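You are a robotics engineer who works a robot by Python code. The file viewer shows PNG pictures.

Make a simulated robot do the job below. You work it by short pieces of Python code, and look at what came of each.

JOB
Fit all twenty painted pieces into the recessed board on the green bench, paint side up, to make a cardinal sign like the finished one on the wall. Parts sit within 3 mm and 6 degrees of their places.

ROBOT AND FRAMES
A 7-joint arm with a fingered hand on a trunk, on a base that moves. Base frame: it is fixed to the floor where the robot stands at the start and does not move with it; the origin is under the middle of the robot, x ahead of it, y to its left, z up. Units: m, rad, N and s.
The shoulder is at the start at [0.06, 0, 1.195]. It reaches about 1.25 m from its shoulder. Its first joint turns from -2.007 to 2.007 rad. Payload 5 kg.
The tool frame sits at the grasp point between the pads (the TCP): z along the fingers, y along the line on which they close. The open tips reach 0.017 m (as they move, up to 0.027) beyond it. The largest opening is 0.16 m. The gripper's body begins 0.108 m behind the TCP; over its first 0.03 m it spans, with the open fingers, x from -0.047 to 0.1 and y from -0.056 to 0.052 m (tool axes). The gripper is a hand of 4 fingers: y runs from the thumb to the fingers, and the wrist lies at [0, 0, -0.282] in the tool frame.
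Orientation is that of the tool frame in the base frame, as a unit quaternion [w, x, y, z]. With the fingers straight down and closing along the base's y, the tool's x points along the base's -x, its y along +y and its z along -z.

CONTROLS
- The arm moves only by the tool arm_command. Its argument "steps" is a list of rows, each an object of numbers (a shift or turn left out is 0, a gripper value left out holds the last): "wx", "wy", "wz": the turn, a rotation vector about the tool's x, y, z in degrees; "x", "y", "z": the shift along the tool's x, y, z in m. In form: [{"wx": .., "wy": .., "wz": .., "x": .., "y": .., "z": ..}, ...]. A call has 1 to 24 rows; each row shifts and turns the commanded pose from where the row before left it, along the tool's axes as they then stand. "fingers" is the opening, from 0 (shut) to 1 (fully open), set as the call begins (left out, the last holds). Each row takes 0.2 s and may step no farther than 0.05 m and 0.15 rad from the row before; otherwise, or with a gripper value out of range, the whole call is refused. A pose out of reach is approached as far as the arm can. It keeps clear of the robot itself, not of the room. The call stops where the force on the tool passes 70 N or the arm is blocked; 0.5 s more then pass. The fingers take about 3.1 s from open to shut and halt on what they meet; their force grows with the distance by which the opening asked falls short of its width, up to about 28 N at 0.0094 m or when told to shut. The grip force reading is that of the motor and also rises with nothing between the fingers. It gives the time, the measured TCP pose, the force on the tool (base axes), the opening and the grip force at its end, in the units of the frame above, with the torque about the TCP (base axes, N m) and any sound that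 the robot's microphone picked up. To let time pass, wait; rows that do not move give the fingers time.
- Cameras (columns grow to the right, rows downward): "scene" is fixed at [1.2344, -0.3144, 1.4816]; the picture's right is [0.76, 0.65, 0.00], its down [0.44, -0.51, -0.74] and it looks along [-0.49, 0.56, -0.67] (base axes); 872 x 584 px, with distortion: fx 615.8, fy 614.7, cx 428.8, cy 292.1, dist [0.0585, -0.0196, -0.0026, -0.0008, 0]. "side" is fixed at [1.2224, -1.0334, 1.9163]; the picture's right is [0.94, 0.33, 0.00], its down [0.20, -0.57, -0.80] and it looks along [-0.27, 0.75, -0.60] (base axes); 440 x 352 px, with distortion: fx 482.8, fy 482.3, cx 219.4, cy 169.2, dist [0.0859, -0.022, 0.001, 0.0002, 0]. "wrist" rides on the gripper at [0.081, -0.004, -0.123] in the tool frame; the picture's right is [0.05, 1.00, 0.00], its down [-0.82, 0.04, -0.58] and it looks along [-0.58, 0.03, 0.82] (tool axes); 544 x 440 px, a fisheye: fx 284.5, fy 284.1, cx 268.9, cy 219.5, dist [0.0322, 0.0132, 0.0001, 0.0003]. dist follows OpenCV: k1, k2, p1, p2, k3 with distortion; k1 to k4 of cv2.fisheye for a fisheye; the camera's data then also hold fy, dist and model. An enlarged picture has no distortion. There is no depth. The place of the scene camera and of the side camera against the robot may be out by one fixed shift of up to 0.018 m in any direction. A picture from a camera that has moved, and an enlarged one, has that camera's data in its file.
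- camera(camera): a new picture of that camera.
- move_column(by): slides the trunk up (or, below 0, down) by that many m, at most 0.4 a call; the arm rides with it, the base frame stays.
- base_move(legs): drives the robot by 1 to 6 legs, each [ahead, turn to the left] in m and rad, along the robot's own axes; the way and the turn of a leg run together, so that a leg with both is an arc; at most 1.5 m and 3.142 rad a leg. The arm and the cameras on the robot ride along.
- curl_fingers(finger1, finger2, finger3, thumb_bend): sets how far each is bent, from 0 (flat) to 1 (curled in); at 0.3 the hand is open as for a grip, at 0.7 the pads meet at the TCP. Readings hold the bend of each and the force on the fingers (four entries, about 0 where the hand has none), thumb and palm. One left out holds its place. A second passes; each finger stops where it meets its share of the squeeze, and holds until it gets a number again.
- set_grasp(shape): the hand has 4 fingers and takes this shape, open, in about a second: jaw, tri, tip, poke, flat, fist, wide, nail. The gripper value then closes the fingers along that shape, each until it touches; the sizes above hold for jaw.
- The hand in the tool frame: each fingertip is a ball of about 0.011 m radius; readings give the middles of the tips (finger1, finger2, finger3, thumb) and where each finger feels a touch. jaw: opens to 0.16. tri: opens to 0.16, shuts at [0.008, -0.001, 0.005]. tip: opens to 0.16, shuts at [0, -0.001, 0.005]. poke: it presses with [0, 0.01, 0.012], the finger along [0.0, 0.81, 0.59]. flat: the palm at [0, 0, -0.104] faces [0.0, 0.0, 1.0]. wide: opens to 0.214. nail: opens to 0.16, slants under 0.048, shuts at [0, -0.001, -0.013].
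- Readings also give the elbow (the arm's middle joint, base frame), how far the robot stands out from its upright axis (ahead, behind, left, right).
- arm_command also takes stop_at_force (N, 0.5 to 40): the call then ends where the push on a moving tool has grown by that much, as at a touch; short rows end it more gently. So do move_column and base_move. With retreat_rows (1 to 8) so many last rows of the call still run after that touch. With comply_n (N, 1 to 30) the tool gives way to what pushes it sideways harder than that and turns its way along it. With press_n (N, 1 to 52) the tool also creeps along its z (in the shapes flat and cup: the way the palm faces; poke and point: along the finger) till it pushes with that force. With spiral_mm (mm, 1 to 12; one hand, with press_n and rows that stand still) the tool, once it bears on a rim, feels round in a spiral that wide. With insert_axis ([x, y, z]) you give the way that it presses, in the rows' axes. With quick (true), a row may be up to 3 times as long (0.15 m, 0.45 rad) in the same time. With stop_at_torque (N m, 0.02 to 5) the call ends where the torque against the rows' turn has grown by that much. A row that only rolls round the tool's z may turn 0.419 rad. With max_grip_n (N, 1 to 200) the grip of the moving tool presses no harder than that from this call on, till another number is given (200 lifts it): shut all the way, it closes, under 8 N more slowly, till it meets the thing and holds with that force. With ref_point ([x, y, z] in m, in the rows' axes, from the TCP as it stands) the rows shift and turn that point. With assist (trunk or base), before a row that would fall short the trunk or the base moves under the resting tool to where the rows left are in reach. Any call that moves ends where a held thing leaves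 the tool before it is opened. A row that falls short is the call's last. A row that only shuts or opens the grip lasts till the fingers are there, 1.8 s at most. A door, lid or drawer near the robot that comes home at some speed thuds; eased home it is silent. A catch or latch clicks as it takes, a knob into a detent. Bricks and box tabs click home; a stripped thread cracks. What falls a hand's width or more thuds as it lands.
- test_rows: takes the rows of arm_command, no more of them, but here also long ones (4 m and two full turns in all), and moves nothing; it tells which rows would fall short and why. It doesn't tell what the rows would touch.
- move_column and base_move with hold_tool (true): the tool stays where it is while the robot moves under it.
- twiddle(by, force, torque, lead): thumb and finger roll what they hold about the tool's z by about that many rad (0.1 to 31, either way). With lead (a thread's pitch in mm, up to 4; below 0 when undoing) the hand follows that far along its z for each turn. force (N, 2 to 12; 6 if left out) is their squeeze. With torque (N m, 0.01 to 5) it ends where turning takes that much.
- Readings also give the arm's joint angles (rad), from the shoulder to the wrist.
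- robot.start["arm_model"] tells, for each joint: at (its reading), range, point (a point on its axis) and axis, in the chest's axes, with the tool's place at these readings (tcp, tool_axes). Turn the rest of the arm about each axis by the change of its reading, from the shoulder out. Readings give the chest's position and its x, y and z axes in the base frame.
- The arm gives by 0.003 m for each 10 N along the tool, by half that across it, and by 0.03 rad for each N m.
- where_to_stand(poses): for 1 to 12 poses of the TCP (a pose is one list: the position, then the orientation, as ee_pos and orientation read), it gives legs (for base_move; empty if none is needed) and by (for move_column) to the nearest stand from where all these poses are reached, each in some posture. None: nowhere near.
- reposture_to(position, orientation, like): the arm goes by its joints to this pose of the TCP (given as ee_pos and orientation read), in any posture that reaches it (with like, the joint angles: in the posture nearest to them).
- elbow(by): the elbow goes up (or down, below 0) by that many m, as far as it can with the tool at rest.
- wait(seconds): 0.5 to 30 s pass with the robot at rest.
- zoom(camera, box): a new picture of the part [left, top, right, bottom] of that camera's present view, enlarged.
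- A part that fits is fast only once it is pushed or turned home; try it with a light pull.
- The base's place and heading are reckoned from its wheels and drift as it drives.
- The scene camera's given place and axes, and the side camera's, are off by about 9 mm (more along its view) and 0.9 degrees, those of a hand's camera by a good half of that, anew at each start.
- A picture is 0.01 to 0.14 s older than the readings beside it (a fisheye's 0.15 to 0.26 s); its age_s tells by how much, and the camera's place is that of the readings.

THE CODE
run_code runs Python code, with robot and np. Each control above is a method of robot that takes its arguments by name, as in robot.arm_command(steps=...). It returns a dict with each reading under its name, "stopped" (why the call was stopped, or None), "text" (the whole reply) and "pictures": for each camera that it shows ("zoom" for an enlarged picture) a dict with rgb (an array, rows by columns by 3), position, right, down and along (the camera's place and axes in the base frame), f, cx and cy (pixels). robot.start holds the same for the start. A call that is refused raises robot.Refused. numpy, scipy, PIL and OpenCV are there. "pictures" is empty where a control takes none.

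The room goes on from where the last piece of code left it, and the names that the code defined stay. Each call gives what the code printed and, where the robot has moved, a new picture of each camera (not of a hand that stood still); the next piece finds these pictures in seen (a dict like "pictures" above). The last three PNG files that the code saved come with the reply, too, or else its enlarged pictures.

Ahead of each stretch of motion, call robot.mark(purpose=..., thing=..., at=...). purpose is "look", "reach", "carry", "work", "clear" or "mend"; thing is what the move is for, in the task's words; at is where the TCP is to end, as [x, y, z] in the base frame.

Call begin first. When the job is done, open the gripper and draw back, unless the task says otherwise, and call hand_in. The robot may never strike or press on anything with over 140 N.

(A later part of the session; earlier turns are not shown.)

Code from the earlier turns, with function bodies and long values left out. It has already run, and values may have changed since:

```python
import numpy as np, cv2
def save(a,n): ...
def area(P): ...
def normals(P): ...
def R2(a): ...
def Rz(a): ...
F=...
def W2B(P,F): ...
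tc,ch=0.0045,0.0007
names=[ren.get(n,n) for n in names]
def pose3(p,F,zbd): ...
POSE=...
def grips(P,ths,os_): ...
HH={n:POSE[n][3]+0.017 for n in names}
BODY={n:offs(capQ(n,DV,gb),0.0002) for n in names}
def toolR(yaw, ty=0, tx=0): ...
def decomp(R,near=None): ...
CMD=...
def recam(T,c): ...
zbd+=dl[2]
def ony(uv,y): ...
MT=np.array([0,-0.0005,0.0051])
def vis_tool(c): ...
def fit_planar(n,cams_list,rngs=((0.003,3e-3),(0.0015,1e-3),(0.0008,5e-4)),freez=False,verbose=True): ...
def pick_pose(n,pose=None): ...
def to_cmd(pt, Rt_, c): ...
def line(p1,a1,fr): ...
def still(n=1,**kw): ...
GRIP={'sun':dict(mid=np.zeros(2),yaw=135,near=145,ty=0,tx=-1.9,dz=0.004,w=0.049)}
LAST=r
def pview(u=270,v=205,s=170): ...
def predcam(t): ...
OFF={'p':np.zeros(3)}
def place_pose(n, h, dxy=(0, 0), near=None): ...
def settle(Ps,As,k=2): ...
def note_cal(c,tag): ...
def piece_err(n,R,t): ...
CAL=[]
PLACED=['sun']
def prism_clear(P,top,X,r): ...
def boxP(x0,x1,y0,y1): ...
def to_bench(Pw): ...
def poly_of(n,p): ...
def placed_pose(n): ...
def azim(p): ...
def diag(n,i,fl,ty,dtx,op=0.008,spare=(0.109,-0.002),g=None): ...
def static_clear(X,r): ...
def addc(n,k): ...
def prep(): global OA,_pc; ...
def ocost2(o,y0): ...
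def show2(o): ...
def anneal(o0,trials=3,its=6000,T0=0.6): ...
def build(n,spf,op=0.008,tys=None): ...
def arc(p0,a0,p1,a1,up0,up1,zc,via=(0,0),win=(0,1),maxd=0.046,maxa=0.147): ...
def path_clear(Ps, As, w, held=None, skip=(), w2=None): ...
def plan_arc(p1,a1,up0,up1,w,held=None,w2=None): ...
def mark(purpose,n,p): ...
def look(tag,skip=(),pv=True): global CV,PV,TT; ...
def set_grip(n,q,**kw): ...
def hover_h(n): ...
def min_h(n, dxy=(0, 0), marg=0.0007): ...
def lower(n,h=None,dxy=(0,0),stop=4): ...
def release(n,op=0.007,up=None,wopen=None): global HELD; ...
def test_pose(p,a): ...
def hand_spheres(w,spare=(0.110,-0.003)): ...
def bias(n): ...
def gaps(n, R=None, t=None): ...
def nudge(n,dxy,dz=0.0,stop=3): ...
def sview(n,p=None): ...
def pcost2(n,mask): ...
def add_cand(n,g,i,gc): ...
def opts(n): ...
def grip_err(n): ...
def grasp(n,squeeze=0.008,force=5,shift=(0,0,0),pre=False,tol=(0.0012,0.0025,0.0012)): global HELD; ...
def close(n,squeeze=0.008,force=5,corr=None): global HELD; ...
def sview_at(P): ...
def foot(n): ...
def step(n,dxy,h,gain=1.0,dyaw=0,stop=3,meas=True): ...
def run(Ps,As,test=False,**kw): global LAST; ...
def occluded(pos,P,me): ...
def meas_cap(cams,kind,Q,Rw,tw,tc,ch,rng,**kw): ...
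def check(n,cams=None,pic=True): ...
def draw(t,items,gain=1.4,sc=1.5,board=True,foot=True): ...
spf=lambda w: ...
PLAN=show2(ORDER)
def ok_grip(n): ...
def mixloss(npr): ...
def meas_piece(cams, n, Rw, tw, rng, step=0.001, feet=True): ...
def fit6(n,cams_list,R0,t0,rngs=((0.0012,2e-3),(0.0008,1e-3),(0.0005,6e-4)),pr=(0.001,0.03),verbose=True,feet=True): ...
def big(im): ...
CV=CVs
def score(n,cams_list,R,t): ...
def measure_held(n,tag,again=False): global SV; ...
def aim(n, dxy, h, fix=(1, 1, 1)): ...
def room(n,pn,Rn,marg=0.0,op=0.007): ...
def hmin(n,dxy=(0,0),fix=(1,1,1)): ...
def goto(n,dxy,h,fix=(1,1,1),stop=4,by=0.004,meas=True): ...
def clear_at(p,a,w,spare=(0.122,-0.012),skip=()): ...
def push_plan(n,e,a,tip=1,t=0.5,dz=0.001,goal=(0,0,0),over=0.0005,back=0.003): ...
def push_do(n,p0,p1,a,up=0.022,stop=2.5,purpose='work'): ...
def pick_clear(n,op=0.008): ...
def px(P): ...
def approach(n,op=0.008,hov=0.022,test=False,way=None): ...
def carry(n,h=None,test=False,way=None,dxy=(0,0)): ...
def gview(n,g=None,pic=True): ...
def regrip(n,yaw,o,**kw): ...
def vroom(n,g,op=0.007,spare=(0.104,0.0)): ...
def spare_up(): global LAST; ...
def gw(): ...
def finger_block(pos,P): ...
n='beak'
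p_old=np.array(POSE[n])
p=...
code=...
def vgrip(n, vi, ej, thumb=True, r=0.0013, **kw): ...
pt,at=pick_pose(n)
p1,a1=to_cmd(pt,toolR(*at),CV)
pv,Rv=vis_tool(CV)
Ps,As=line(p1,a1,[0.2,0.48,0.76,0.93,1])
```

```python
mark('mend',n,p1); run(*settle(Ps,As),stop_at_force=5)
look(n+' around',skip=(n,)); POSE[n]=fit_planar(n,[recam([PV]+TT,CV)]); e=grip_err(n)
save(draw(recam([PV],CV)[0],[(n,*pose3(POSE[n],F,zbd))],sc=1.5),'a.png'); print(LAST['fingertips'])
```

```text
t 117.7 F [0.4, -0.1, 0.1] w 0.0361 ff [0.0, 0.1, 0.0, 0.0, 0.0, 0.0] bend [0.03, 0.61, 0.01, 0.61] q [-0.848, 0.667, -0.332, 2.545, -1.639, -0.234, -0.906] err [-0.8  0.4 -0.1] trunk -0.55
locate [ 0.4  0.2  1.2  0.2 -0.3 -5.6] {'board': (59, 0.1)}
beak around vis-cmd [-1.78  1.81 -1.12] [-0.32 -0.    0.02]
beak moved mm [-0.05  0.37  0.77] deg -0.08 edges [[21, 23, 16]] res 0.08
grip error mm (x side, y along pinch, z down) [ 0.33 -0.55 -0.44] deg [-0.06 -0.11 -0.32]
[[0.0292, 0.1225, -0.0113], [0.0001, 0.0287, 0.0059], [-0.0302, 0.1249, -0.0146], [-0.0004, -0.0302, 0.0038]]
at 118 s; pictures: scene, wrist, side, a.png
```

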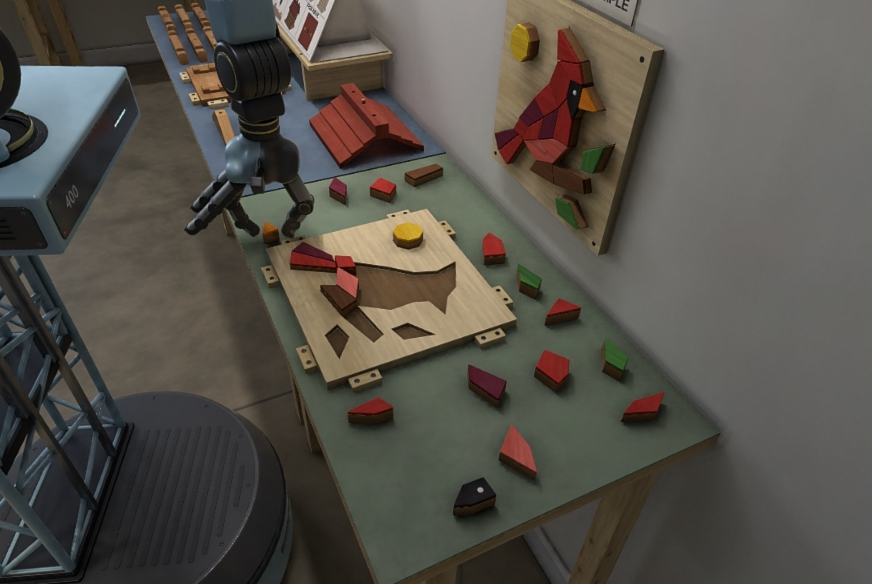

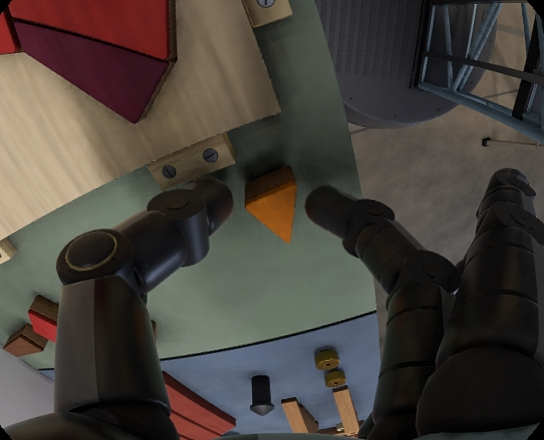

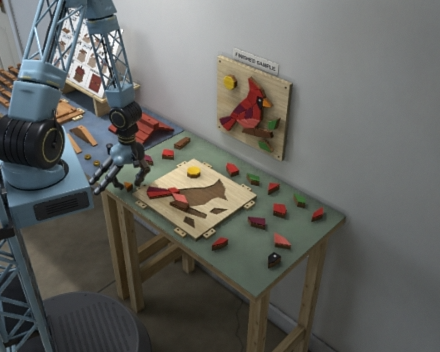

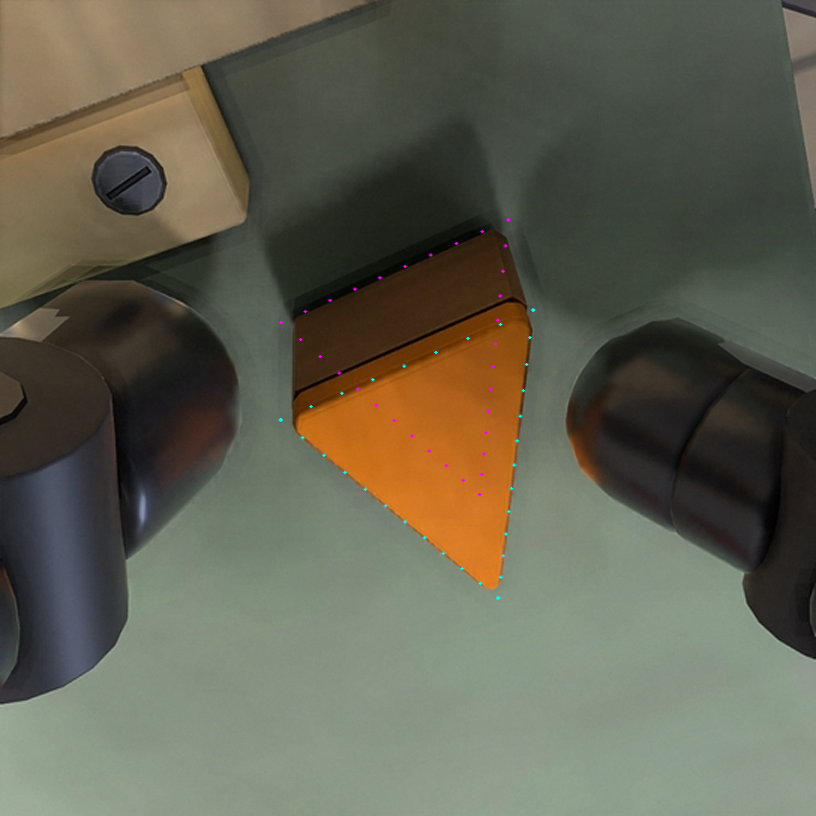

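```python
close(n); print(ok_grip(n))
```

```text
t 119.2 F [1.0, 0.0, 0.2] w 0.022 ff [0.1, 3.9, 0.1, 0.0, 3.8, 0.0] bend [0.13, 0.65, 0.15, 0.64] q [-0.848, 0.667, -0.332, 2.545, -1.639, -0.234, -0.906] err [-0.8  0.4 -0.1] trunk -0.55
bend [0.13, 0.65, 0.15, 0.64] [[0.0297, 0.1122, -0.0039], [0.0003, 0.0206, 0.0057], [-0.0299, 0.1095, -0.0026], [-0.0002, -0.0234, 0.0035]] [None, [-0.0001, 0.0135, 0.0062], None, [-0.0006, -0.0126, 0.0051]]
locate [-0.4 -0.1  0.1 -0.7  0.4 -2.7] {'board': (58, 0.09)}
beak grip vis-cmd [-2.06  1.82 -1.04] [-0.16 -0.01 -0.04]
beak moved mm [-0.27 -0.    0.  ] deg 0.59 edges [[21, 20, 16]] res 0.22
beak fit6 mm [-0.04  0.01 -0.03] deg [0.05 0.23 0.02] [{f0: (30, 0.01), f1: (19, 0.02), n2: (24, 0.05), b2: (24, -0.04)}]
balls in piece frame mm [[5.1, 16.3, -1.0], [-17.9, -21.2, -1.5]]
grip error mm (x side, y along pinch, z down) [ 0.43 -0.41 -0.51] deg [-0.49 -0.12 -0.39]
True
at 119 s; pictures: scene, wrist, side, a.png
```

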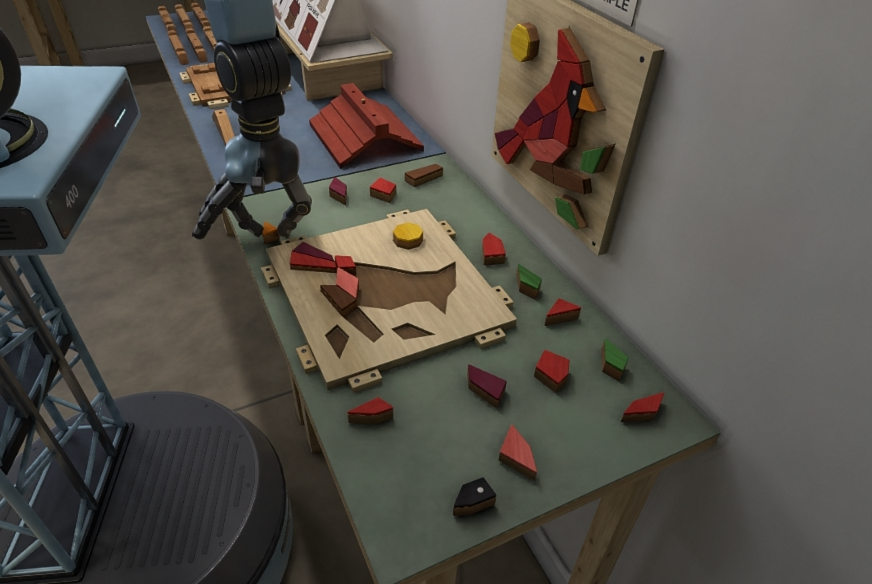

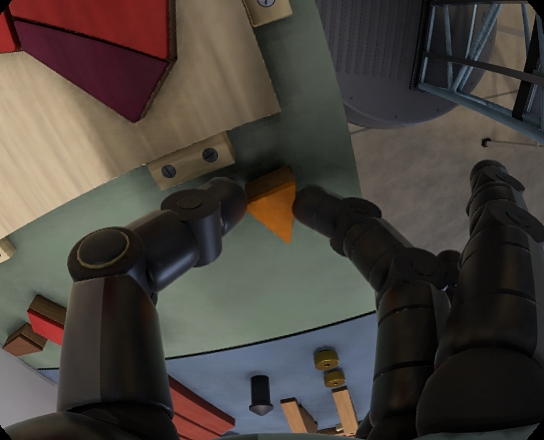

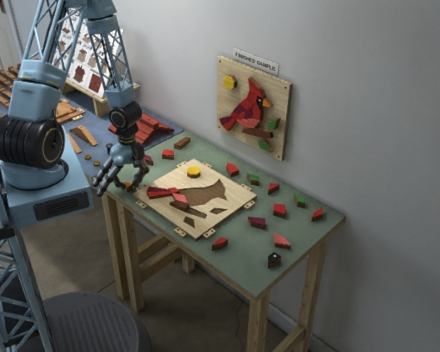

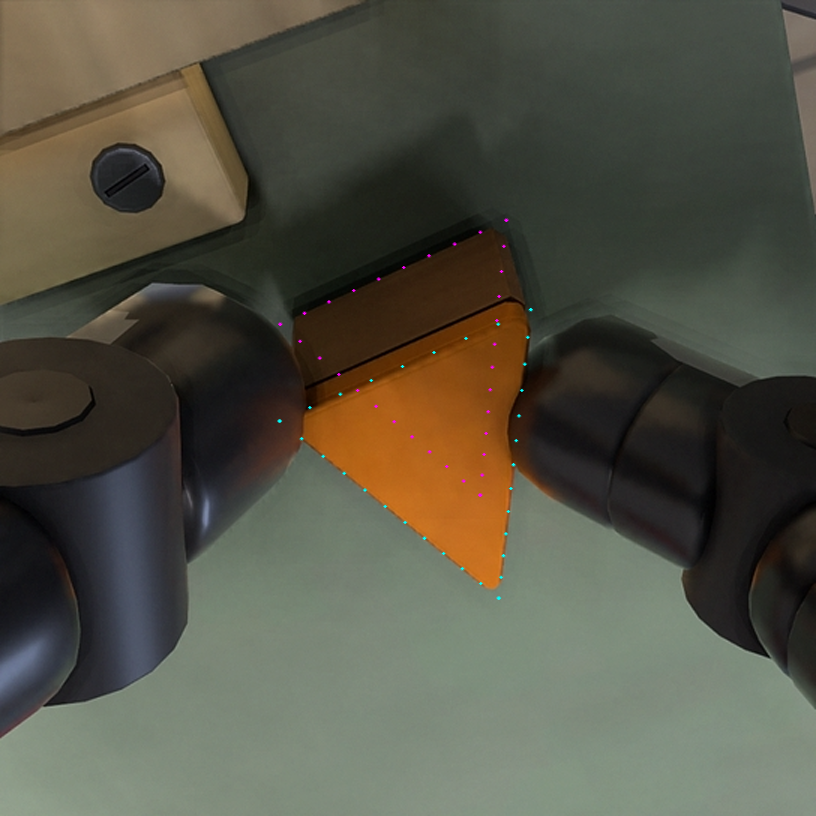

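```python
OFF['p']=np.array([-0.002,-0.0005,-0.0015])
if carry(n,test=True,dxy=(-0.0015,0)): carry(n,dxy=(-0.0015,0)); hmin(n); print(bias(n))
```

```text
path rows 27 clear low 24.8 wall 87.7 ((0, 0), 0)
27 every row is in reach

path rows 27 clear low 24.8 wall 87.7 ((0, 0), 0)
t 125.5 F [-0.6, -0.3, -0.1] w 0.0214 ff [0.0, 4.4, 0.0, 0.1, 4.2, 0.1] bend [0.23, 0.65, 0.22, 0.65] q [-0.78, 1.059, -1.025, 2.103, -1.754, -0.841, 2.21] err [-0.3  0.3  1.7] trunk -0.55
locate [ 0.   0.7  1.2 -5.  -3.2  5.8] {'breast': (17, 0.19), 'leafD': (45, 0.08), 'crest': (18, 0.31), 'board': (312, 0.19)}
beak over vis-cmd [-1.26 -0.1   0.13] [0.36 0.34 0.01]
starts [(130, -4), (118, 0), (108, 4), (44, 99)]
beak fit6 mm [-0.01  0.02  0.07] deg [ 0.16  0.07 -0.06] [{f0: (30, -0.01), f1: (19, 0.01), n2: (24, 0.01), b2: (24, -0.02)}, {f2: (24, 0.01), n0: (29, 0.0), b0: (16, 0.02)}]
beak off mm top [-1.08  0.96] bottom [-0.8   1.09] over floor 14.75 tilt/yaw [ 0.29 -0.67  0.55]
in-hand drift mm [ 0.23  0.19 -0.29] deg [-0.6  -0.06 -0.22]
gaps {'wall': -0.1}
hand touches at foot height {'board': (-0.5, [-6, -31, 17])}
[ 1.28617839 -0.18906388]
at 126 s; pictures: scene, wrist, side, a.png
```

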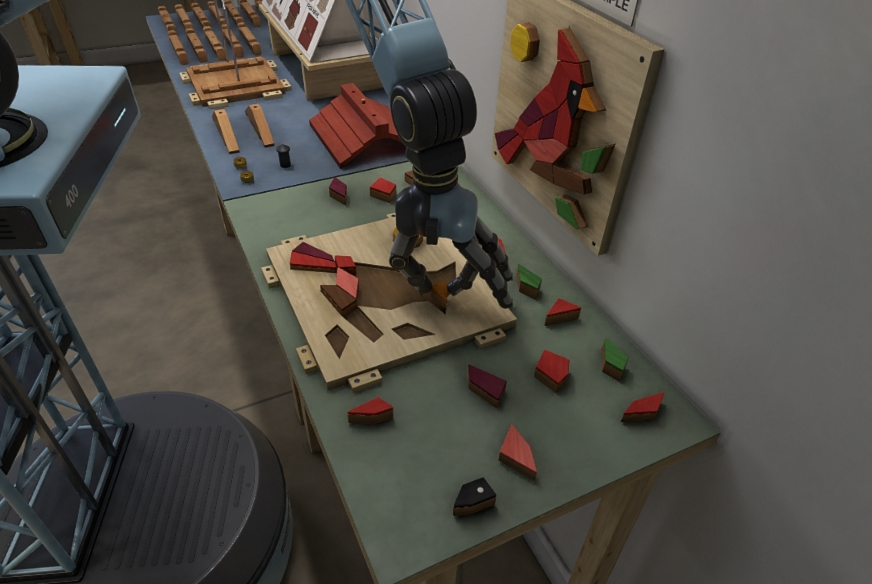

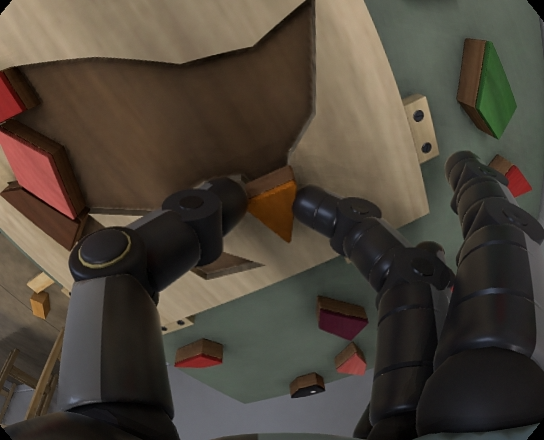

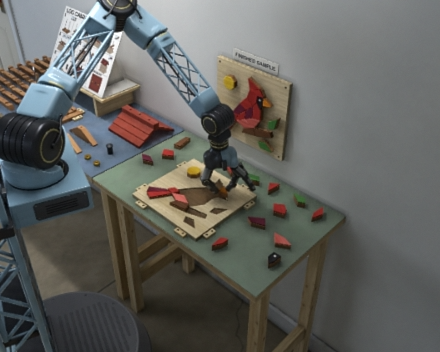

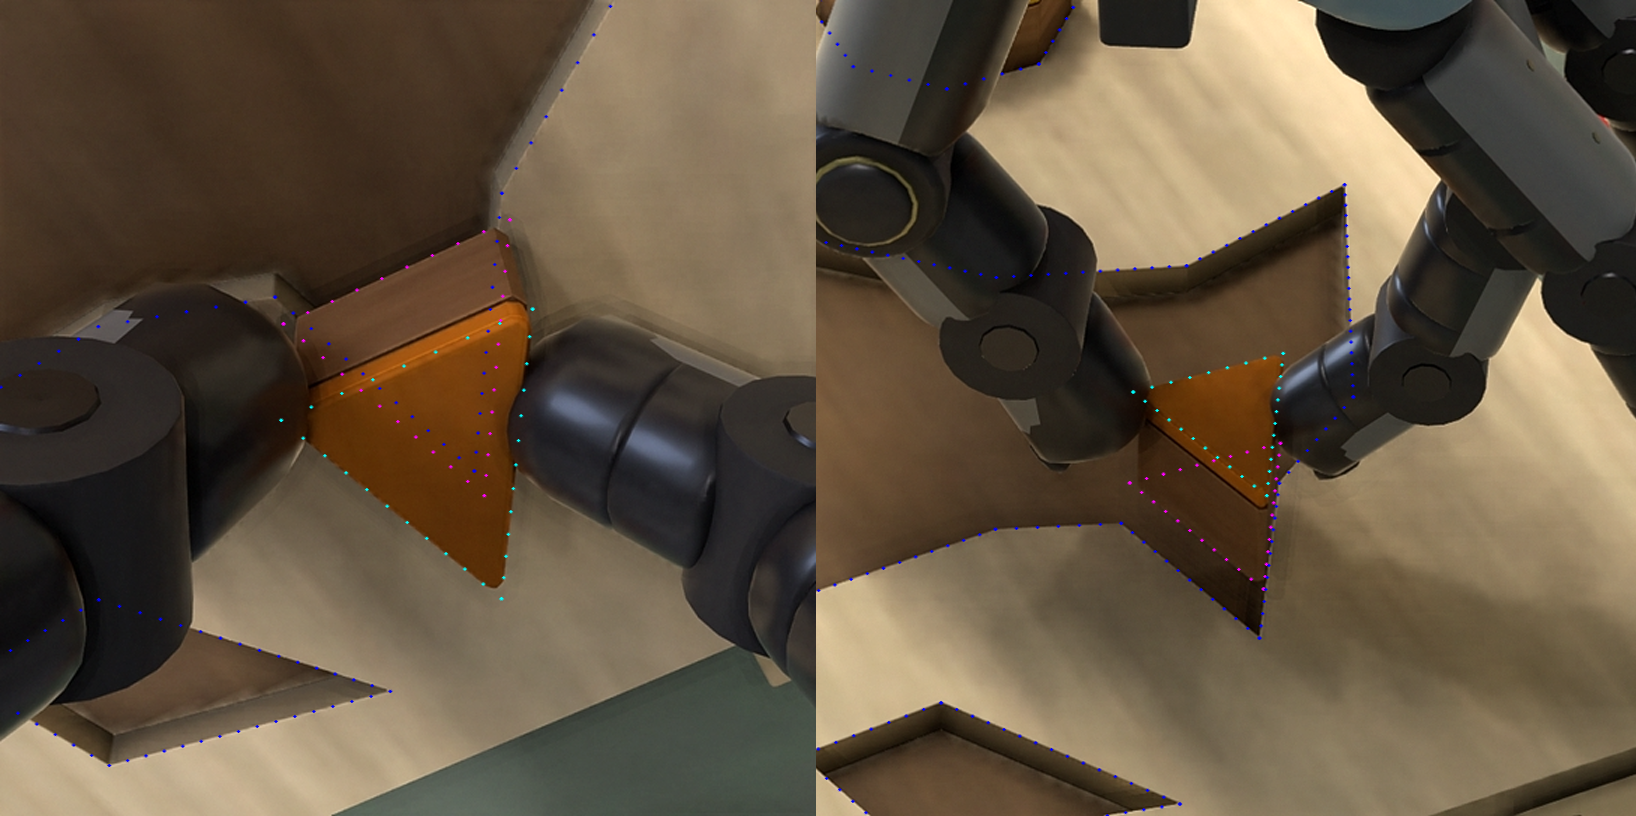

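```python
for (t0,c0,a0,p0,R0,e0),(t1,c1,a1,p1,R1,e1) in zip(CAL[:-1],CAL[1:]):
    if c0[2]-c1[2]>0.005 and np.linalg.norm((c1-c0)[:2])<0.005: print(t1,'step',(Rz(-F[2])@(c1-c0)*1000).round(1),'miss',(Rz(-F[2])@((p1-p0)-(c1-c0))*1000).round(1),'enc',(Rz(-F[2])@((e1-e0)-(c1-c0))*1000).round(1))
goto(n,(-0.001,0.0002),0.0015,fix=(0.5,0,0));
```

```text
sun down step [  0.7   0.5 -13. ] miss [-0.1  0.7  1. ] enc [ 1.   0.4 -1. ]
tailP grip step [ -0.3  -0.2 -23. ] miss [-1.5 -0.9 -0.7] enc [-0.8 -0.6 -1.9]
tailR around step [  1.7   0.2 -20.3] miss [-0.6  0.1  0. ] enc [-1.4 -0.5  0.6]
tailR down step [  0.7   0.7 -15.8] miss [ 0.9 -0.4 -0.9] enc [ 1.1 -0.   0.1]
rump grip step [  0.1  -1.  -22.2] miss [ 0.3 -0.3 -0.6] enc [ 1.6  0.1 -1.1]
rump down step [  1.9   3.9 -16.7] miss [0.2 1.  0.3] enc [ 1.2 -0.6  1.6]
branchL grip step [ -1.4  -0.3 -23.2] miss [-0.1 -0.3 -0.2] enc [ 1.4 -2.2  1. ]
branchL down step [ 0.5  0.9 -9.1] miss [-0.6  0.4  0.1] enc [-1.1  0.2  0.1]
belly2 grip step [ -1.7   0.4 -22.6] miss [0.3 0.4 0.1] enc [-1.7  1.6  0.6]
belly2 down step [  0.2  -0.6 -23.8] miss [-0.6 -1.2  0.2] enc [-1.  -0.3 -0.5]
beak grip step [  1.4  -1.1 -22. ] miss [-0.6  0.4 -0.7] enc [ 0.4  1.7 -0.1]
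step mm [ -0.54  -0.7  -13.25] deg [-0.29  0.    0.  ]
t 127.1 F [0.2, -0.3, 0.2] w 0.0214 ff [0.1, 4.4, 0.0, 0.1, 4.3, 0.0] bend [0.23, 0.65, 0.22, 0.65] q [-0.77, 1.075, -1.004, 2.103, -1.726, -0.829, 2.199] err [0.1 0.2 1.5] trunk -0.55
mean F [0.01, -0.05, 0.14] touch [None, [0.0, 0.0133, 0.0062], None, [-0.0008, -0.0127, 0.0054]]
locate [-1.4 -0.3 -0.3 -4.4 -3.6  3.4] {'breast': (14, 0.25), 'leafD': (45, 0.09), 'crest': (16, 0.27), 'board': (298, 0.26)}
beak down vis-cmd [-2.08 -0.78  0.32] [ 0.22  0.32 -0.03]
starts [(110, 2), (107, 0), (105, 99), (95, -2)]
beak fit6 mm [ 0.06 -0.02 -0.1 ] deg [-0.38  0.25 -0.2 ] [{f0: (30, 0.01), f1: (19, 0.05), n2: (24, 0.01), b2: (24, -0.01)}, {f2: (24, 0.02), n0: (28, 0.03)}]
beak off mm top [-1.71 -1.  ] bottom [-1.4  -0.58] over floor 1.59 tilt/yaw [ 0.98 -0.73  0.34]
in-hand drift mm [-0.1  -0.07  0.09] deg [-0.58  0.32 -0.2 ]
gaps {'wall': 0.26}
at 127 s; pictures: scene, wrist, side, a.png
```

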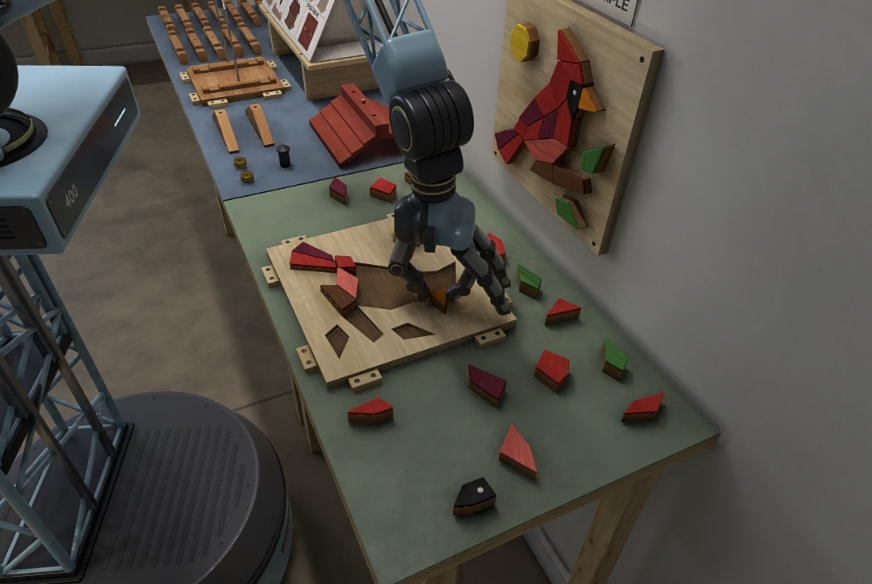

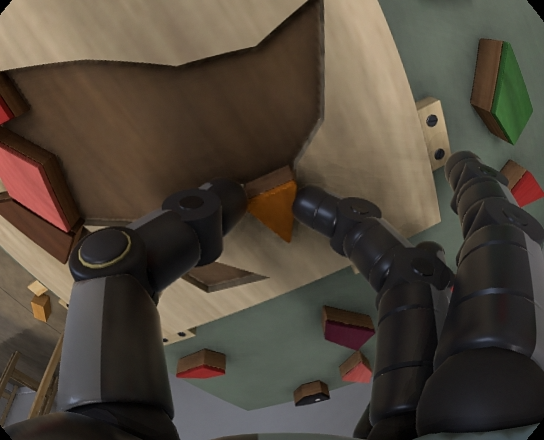

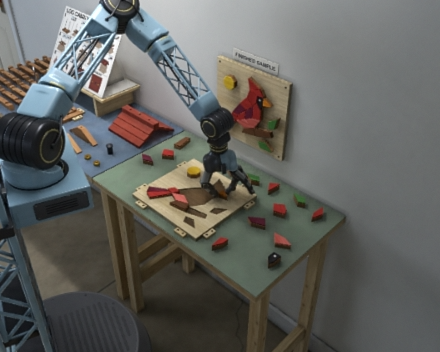

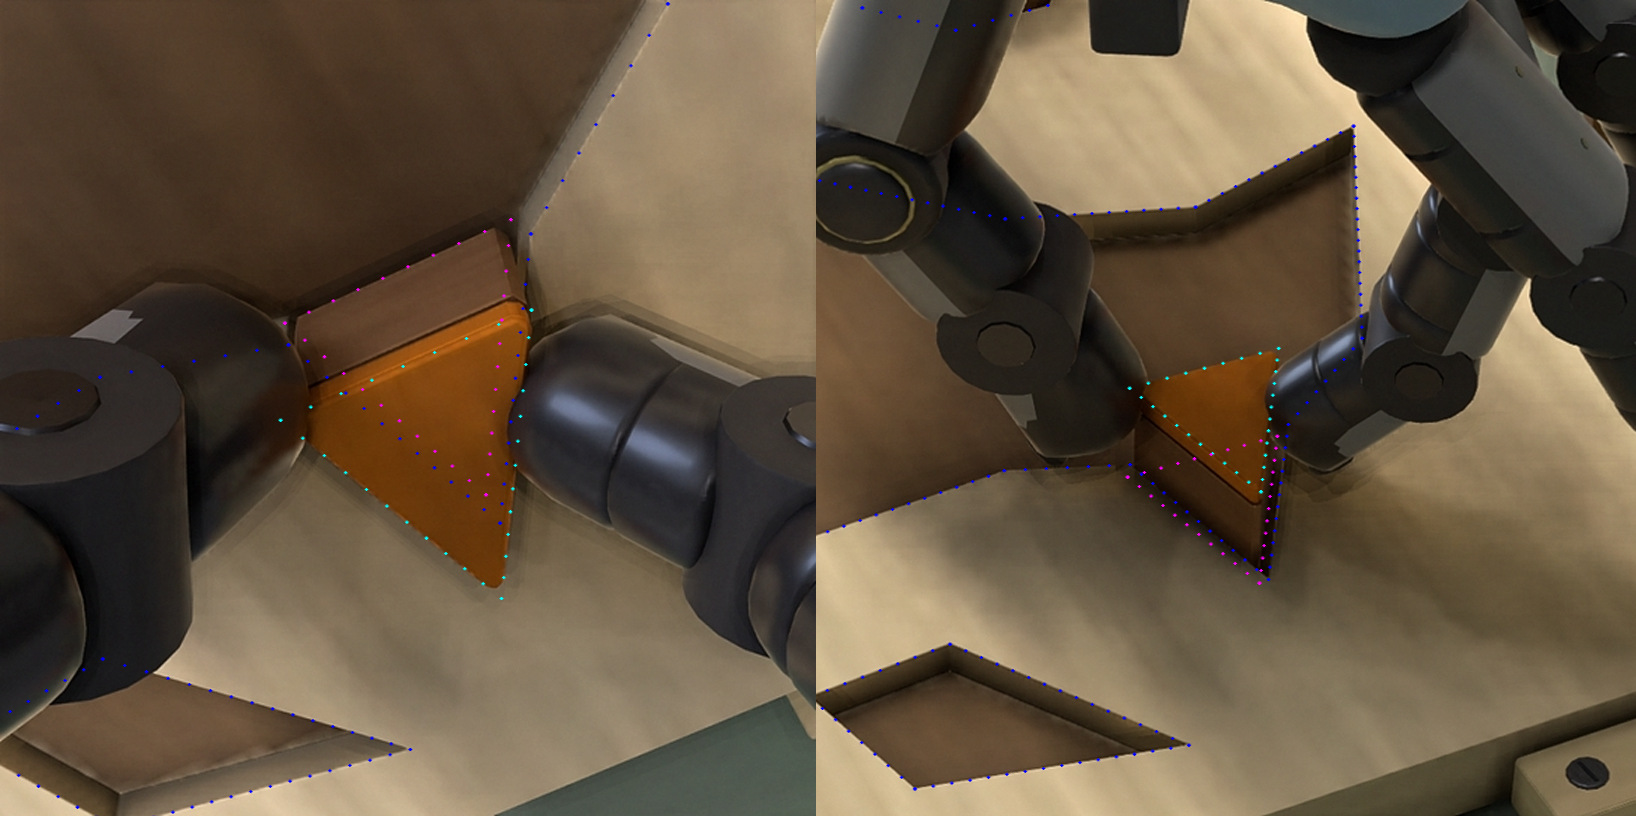

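```python
r=nudge(n,np.array([0.0011,0.0002]),dz=-0.0006,stop=4); print(r['touch'])
```

```text
nudge mm [2.5  0.78]
t 128.1 F [0.0, 0.0, 0.0] w 0.0214 ff [0.1, 4.4, 0.0, 0.0, 4.5, 0.0] bend [0.23, 0.65, 0.22, 0.65] q [-0.764, 1.079, -1.002, 2.1, -1.726, -0.831, 2.197] err [-0.7 -0.7  0.2] trunk -0.55
mean F [-0.07, -0.27, 0.82]
locate [-0.8  0.8 -1.2 -4.5 -3.5  3. ] {'breast': (13, 0.26), 'leafD': (45, 0.11), 'crest': (18, 0.29), 'board': (294, 0.26)}
beak home vis-cmd [-2.31 -0.38 -0.46] [ 0.19  0.33 -0.03]
starts [(108, 99), (108, 0), (107, 2), (101, -2)]
beak fit6 mm [ 0.03 -0.01 -0.08] deg [0.05 0.25 0.05] [{f0: (30, 0.01), f1: (19, 0.05), n2: (24, 0.01), b2: (24, -0.0)}, {f2: (24, 0.02), n0: (28, 0.03)}]
beak off mm top [0.45 0.04] bottom [0.65 0.44] over floor 0.13 tilt/yaw [ 0.91 -0.48  0.37]
in-hand drift mm [-0.03  0.01  0.08] deg [ 0.18  0.18 -0.04]
gaps {'wall': -0.24}
[None, [-0.0005, 0.0135, 0.0065], None, [-0.0021, -0.0129, 0.0045]]
at 128 s; pictures: scene, wrist, side, a.png
```

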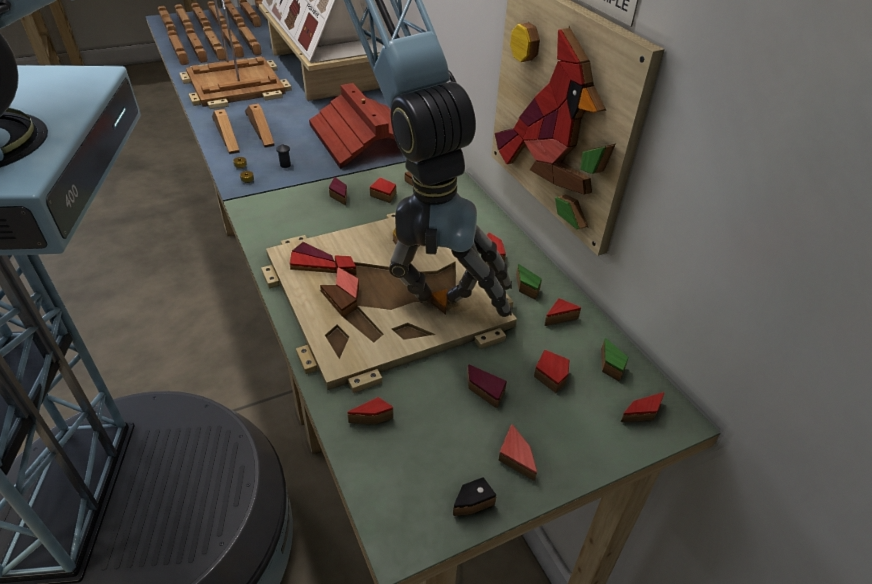

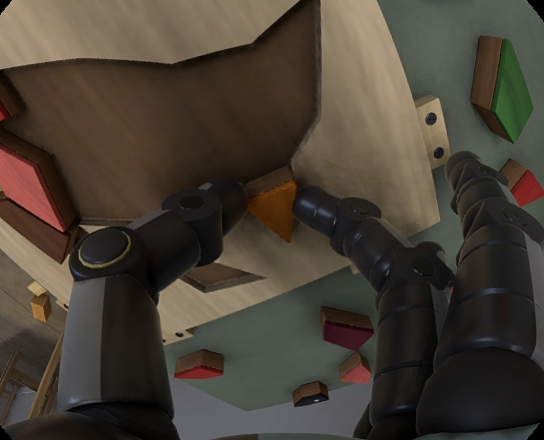

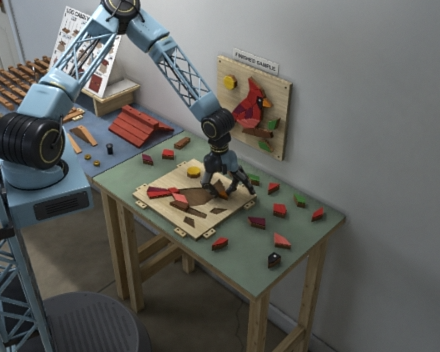

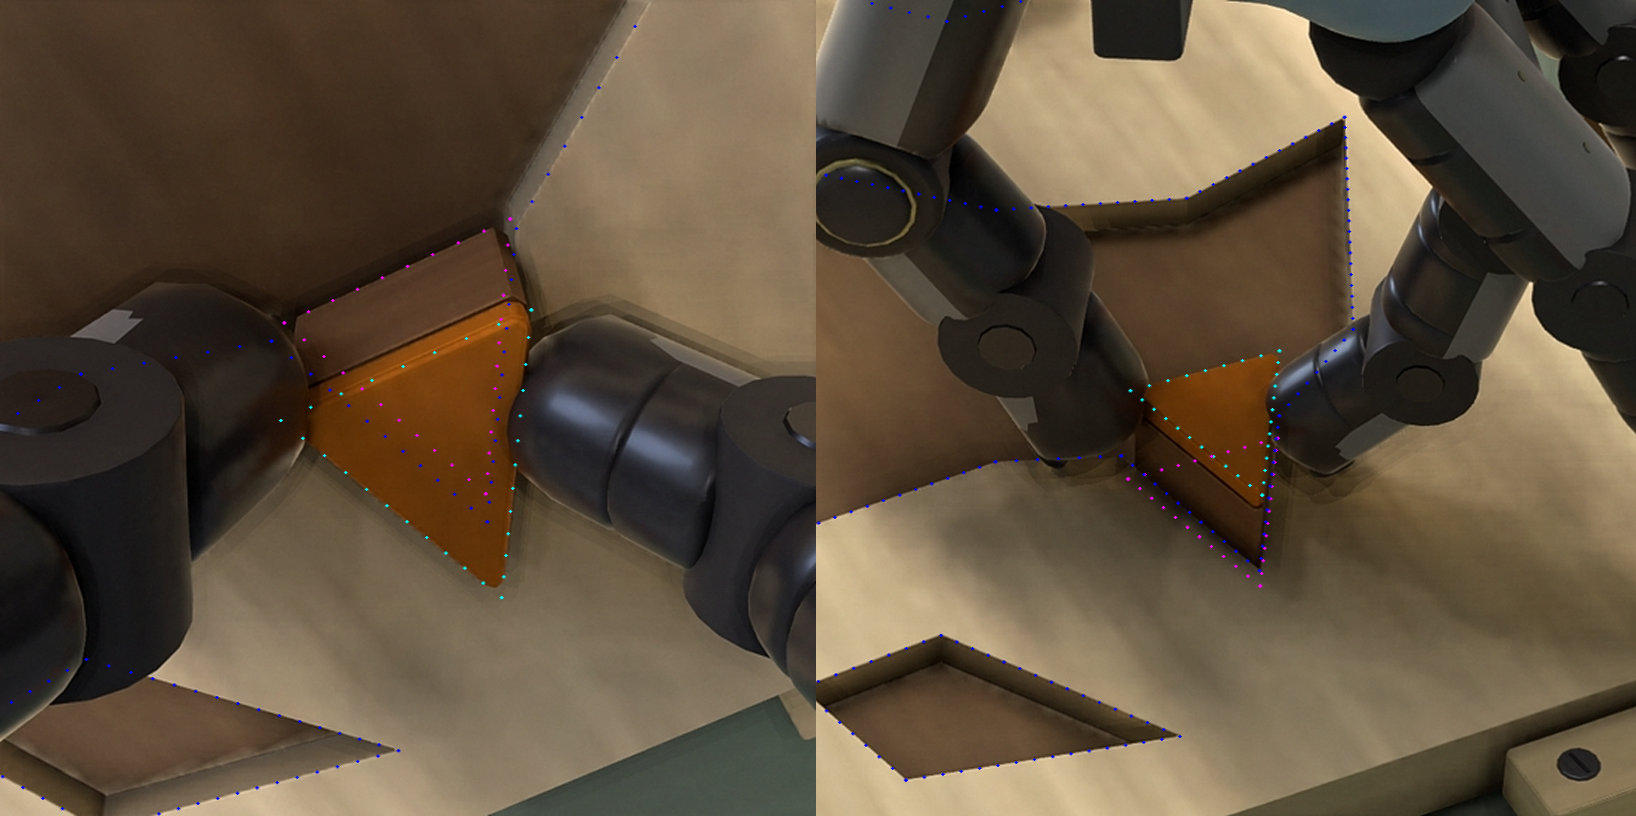

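```python
release(n)
n='back'; set_grip(n,PLAN[n]); pick_clear(n); gview(n); vroom(n,GRIP[n])
```

```text
t 130.4 F [0.0, -0.9, -1.0] w 0.0326 ff [0.0, 0.0, 0.0, 0.1, 0.0, 0.0] bend [0.02, 0.62, 0.01, 0.62] q [-0.785, 1.045, -1.038, 2.108, -1.773, -0.846, 2.225] err [-1.4 -0.4  0.4] trunk -0.55
locate [-0.8  0.3 -1.3 -3.4 -3.7  2.9] {'wingP1': (12, 0.12), 'breast': (19, 0.13), 'leafD': (45, 0.09), 'crest': (23, 0.18), 'board': (326, 0.19)}
beak up vis-cmd [-2.56 -0.32 -1.38] [ 0.18  0.28 -0.07]
beak fit6 mm [0.59 0.06 0.09] deg [-0.26 -0.26  0.25] [{f0: (31, 0.03), f1: (34, 0.05), n2: (24, 0.04), b2: (24, -0.0)}, {f2: (24, 0.01), n0: (31, 0.03)}]
beak off mm top [0.51 0.29] bottom [0.66 0.23] over floor 0.09 tilt/yaw [-0.13 -0.34  0.25]
beak seated at [0.55 0.27] 0.35
back angles [42.4  0.  -2.1]
clearance mm {}
  wall 41.2 [ 0.03        0.11666667 -0.03        0.0125    ]
clearance mm {'board': (3.0, [-30, 106, -1])}
  wall 48.7 [ 0.03    0.106  -0.001   0.0115]
do -3.0 {'fa': 5.3, 'm1': 16.9, 'm2': 12.5, 'com': 2.9, 'w': 44.0, 'j1': 0.0, 'j2': 2.0}
do -1.5 {'fa': 5.3, 'm1': 15.4, 'm2': 14.0, 'com': 1.4, 'w': 43.7, 'j1': 0.0, 'j2': 2.0}
do 0 {'fa': 5.3, 'm1': 13.9, 'm2': 15.5, 'com': 0.1, 'w': 43.5, 'j1': 0.0, 'j2': 2.0}
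do 1.5 {'fa': 5.3, 'm1': 12.4, 'm2': 17.0, 'com': 1.6, 'w': 43.2, 'j1': 0.0, 'j2': 2.0}
do 3.0 {'fa': 5.3, 'm1': 10.9, 'm2': 18.5, 'com': 3.1, 'w': 43.0, 'j1': 0.0, 'j2': 2.0}
tool x (shift +x) points along [ 0.83 -0.56]  do+ along [ 0.83 -0.56]
{}
at 130 s; pictures: scene, wrist, side, a.png, g.png
```

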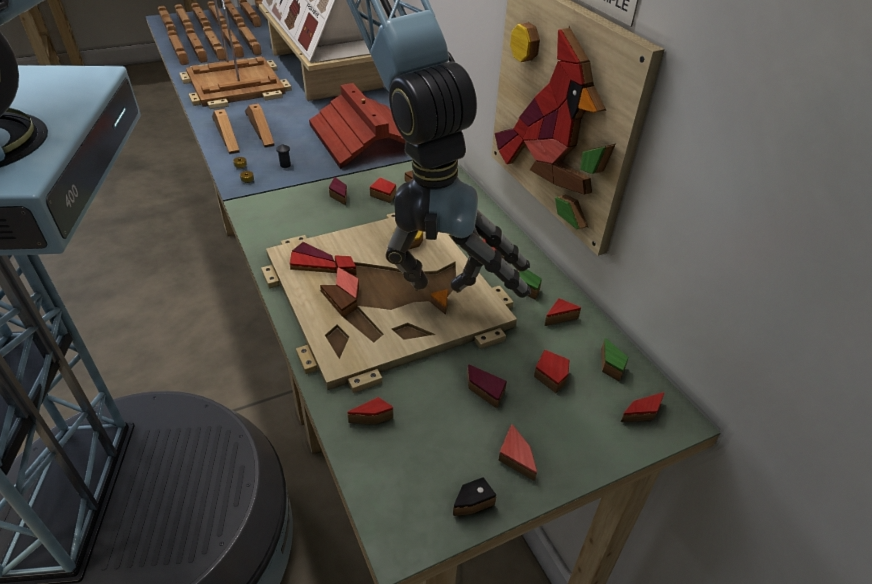

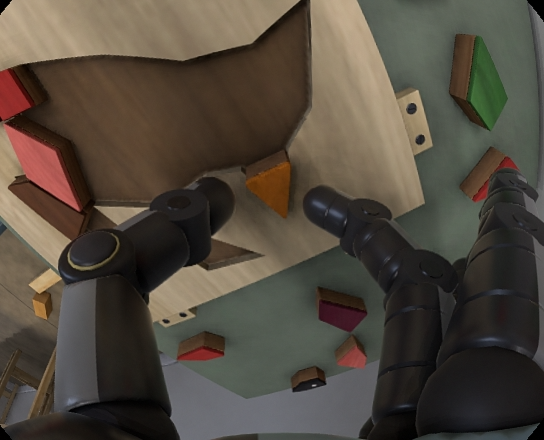

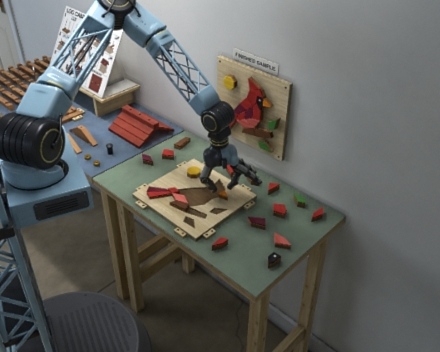

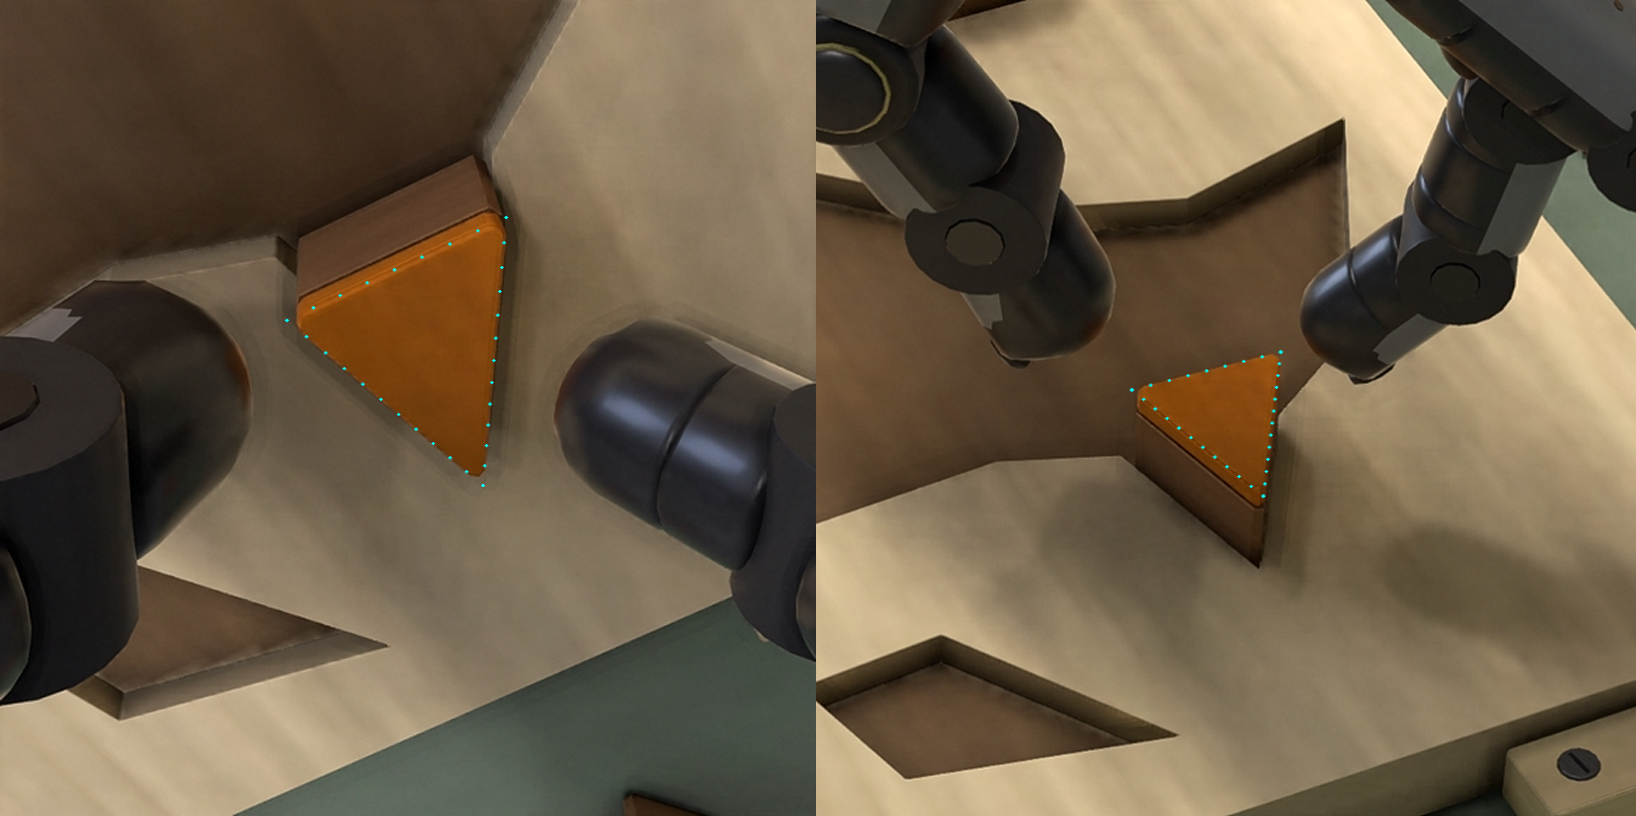

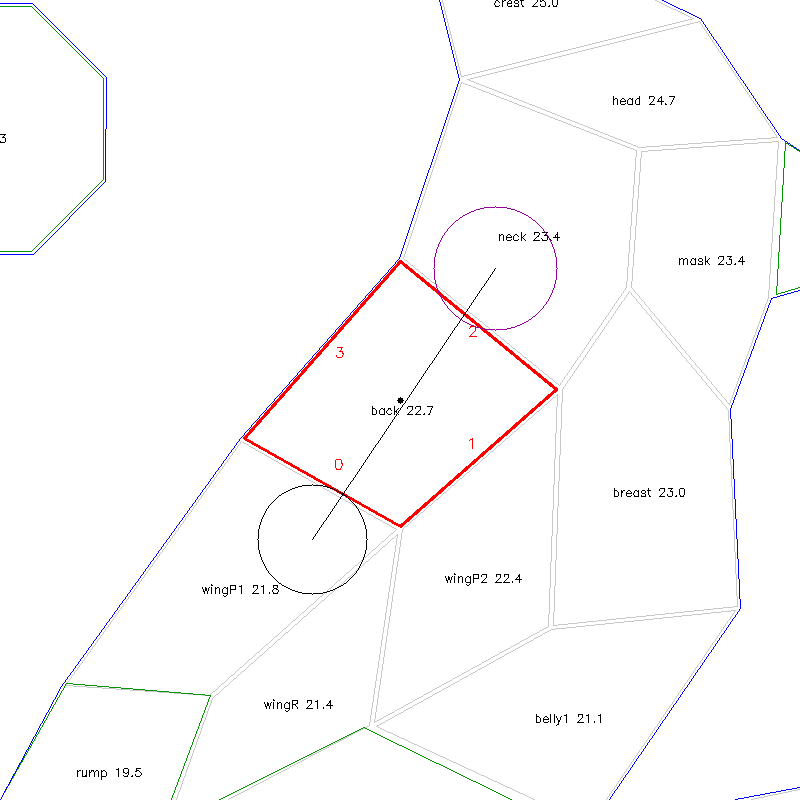

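```python
vroom(n,GRIP[n],spare=(0.100,0.002))
OFF['p']=np.array([-0.0015,0.0,-0.0015])
if approach(n,test=True): approach(n)
```

```text
{'belly2': (1.9, [30, 100, 2]), 'rump': (1.1, [-30, 100, 2])}
path rows 12 clear low 17.6 wall 51.3 ((0, 0), 0)
12 would fall short: row 9, 10, 11 (row 9: joint 7 at its end (1 is at the shoulder); short by 0.011 m and 0.035 rad; another posture of the arm reaches the last pose; with assist the robot looks for a place from which the rows are in reach)
at 130 s; pictures: scene, wrist, side
```

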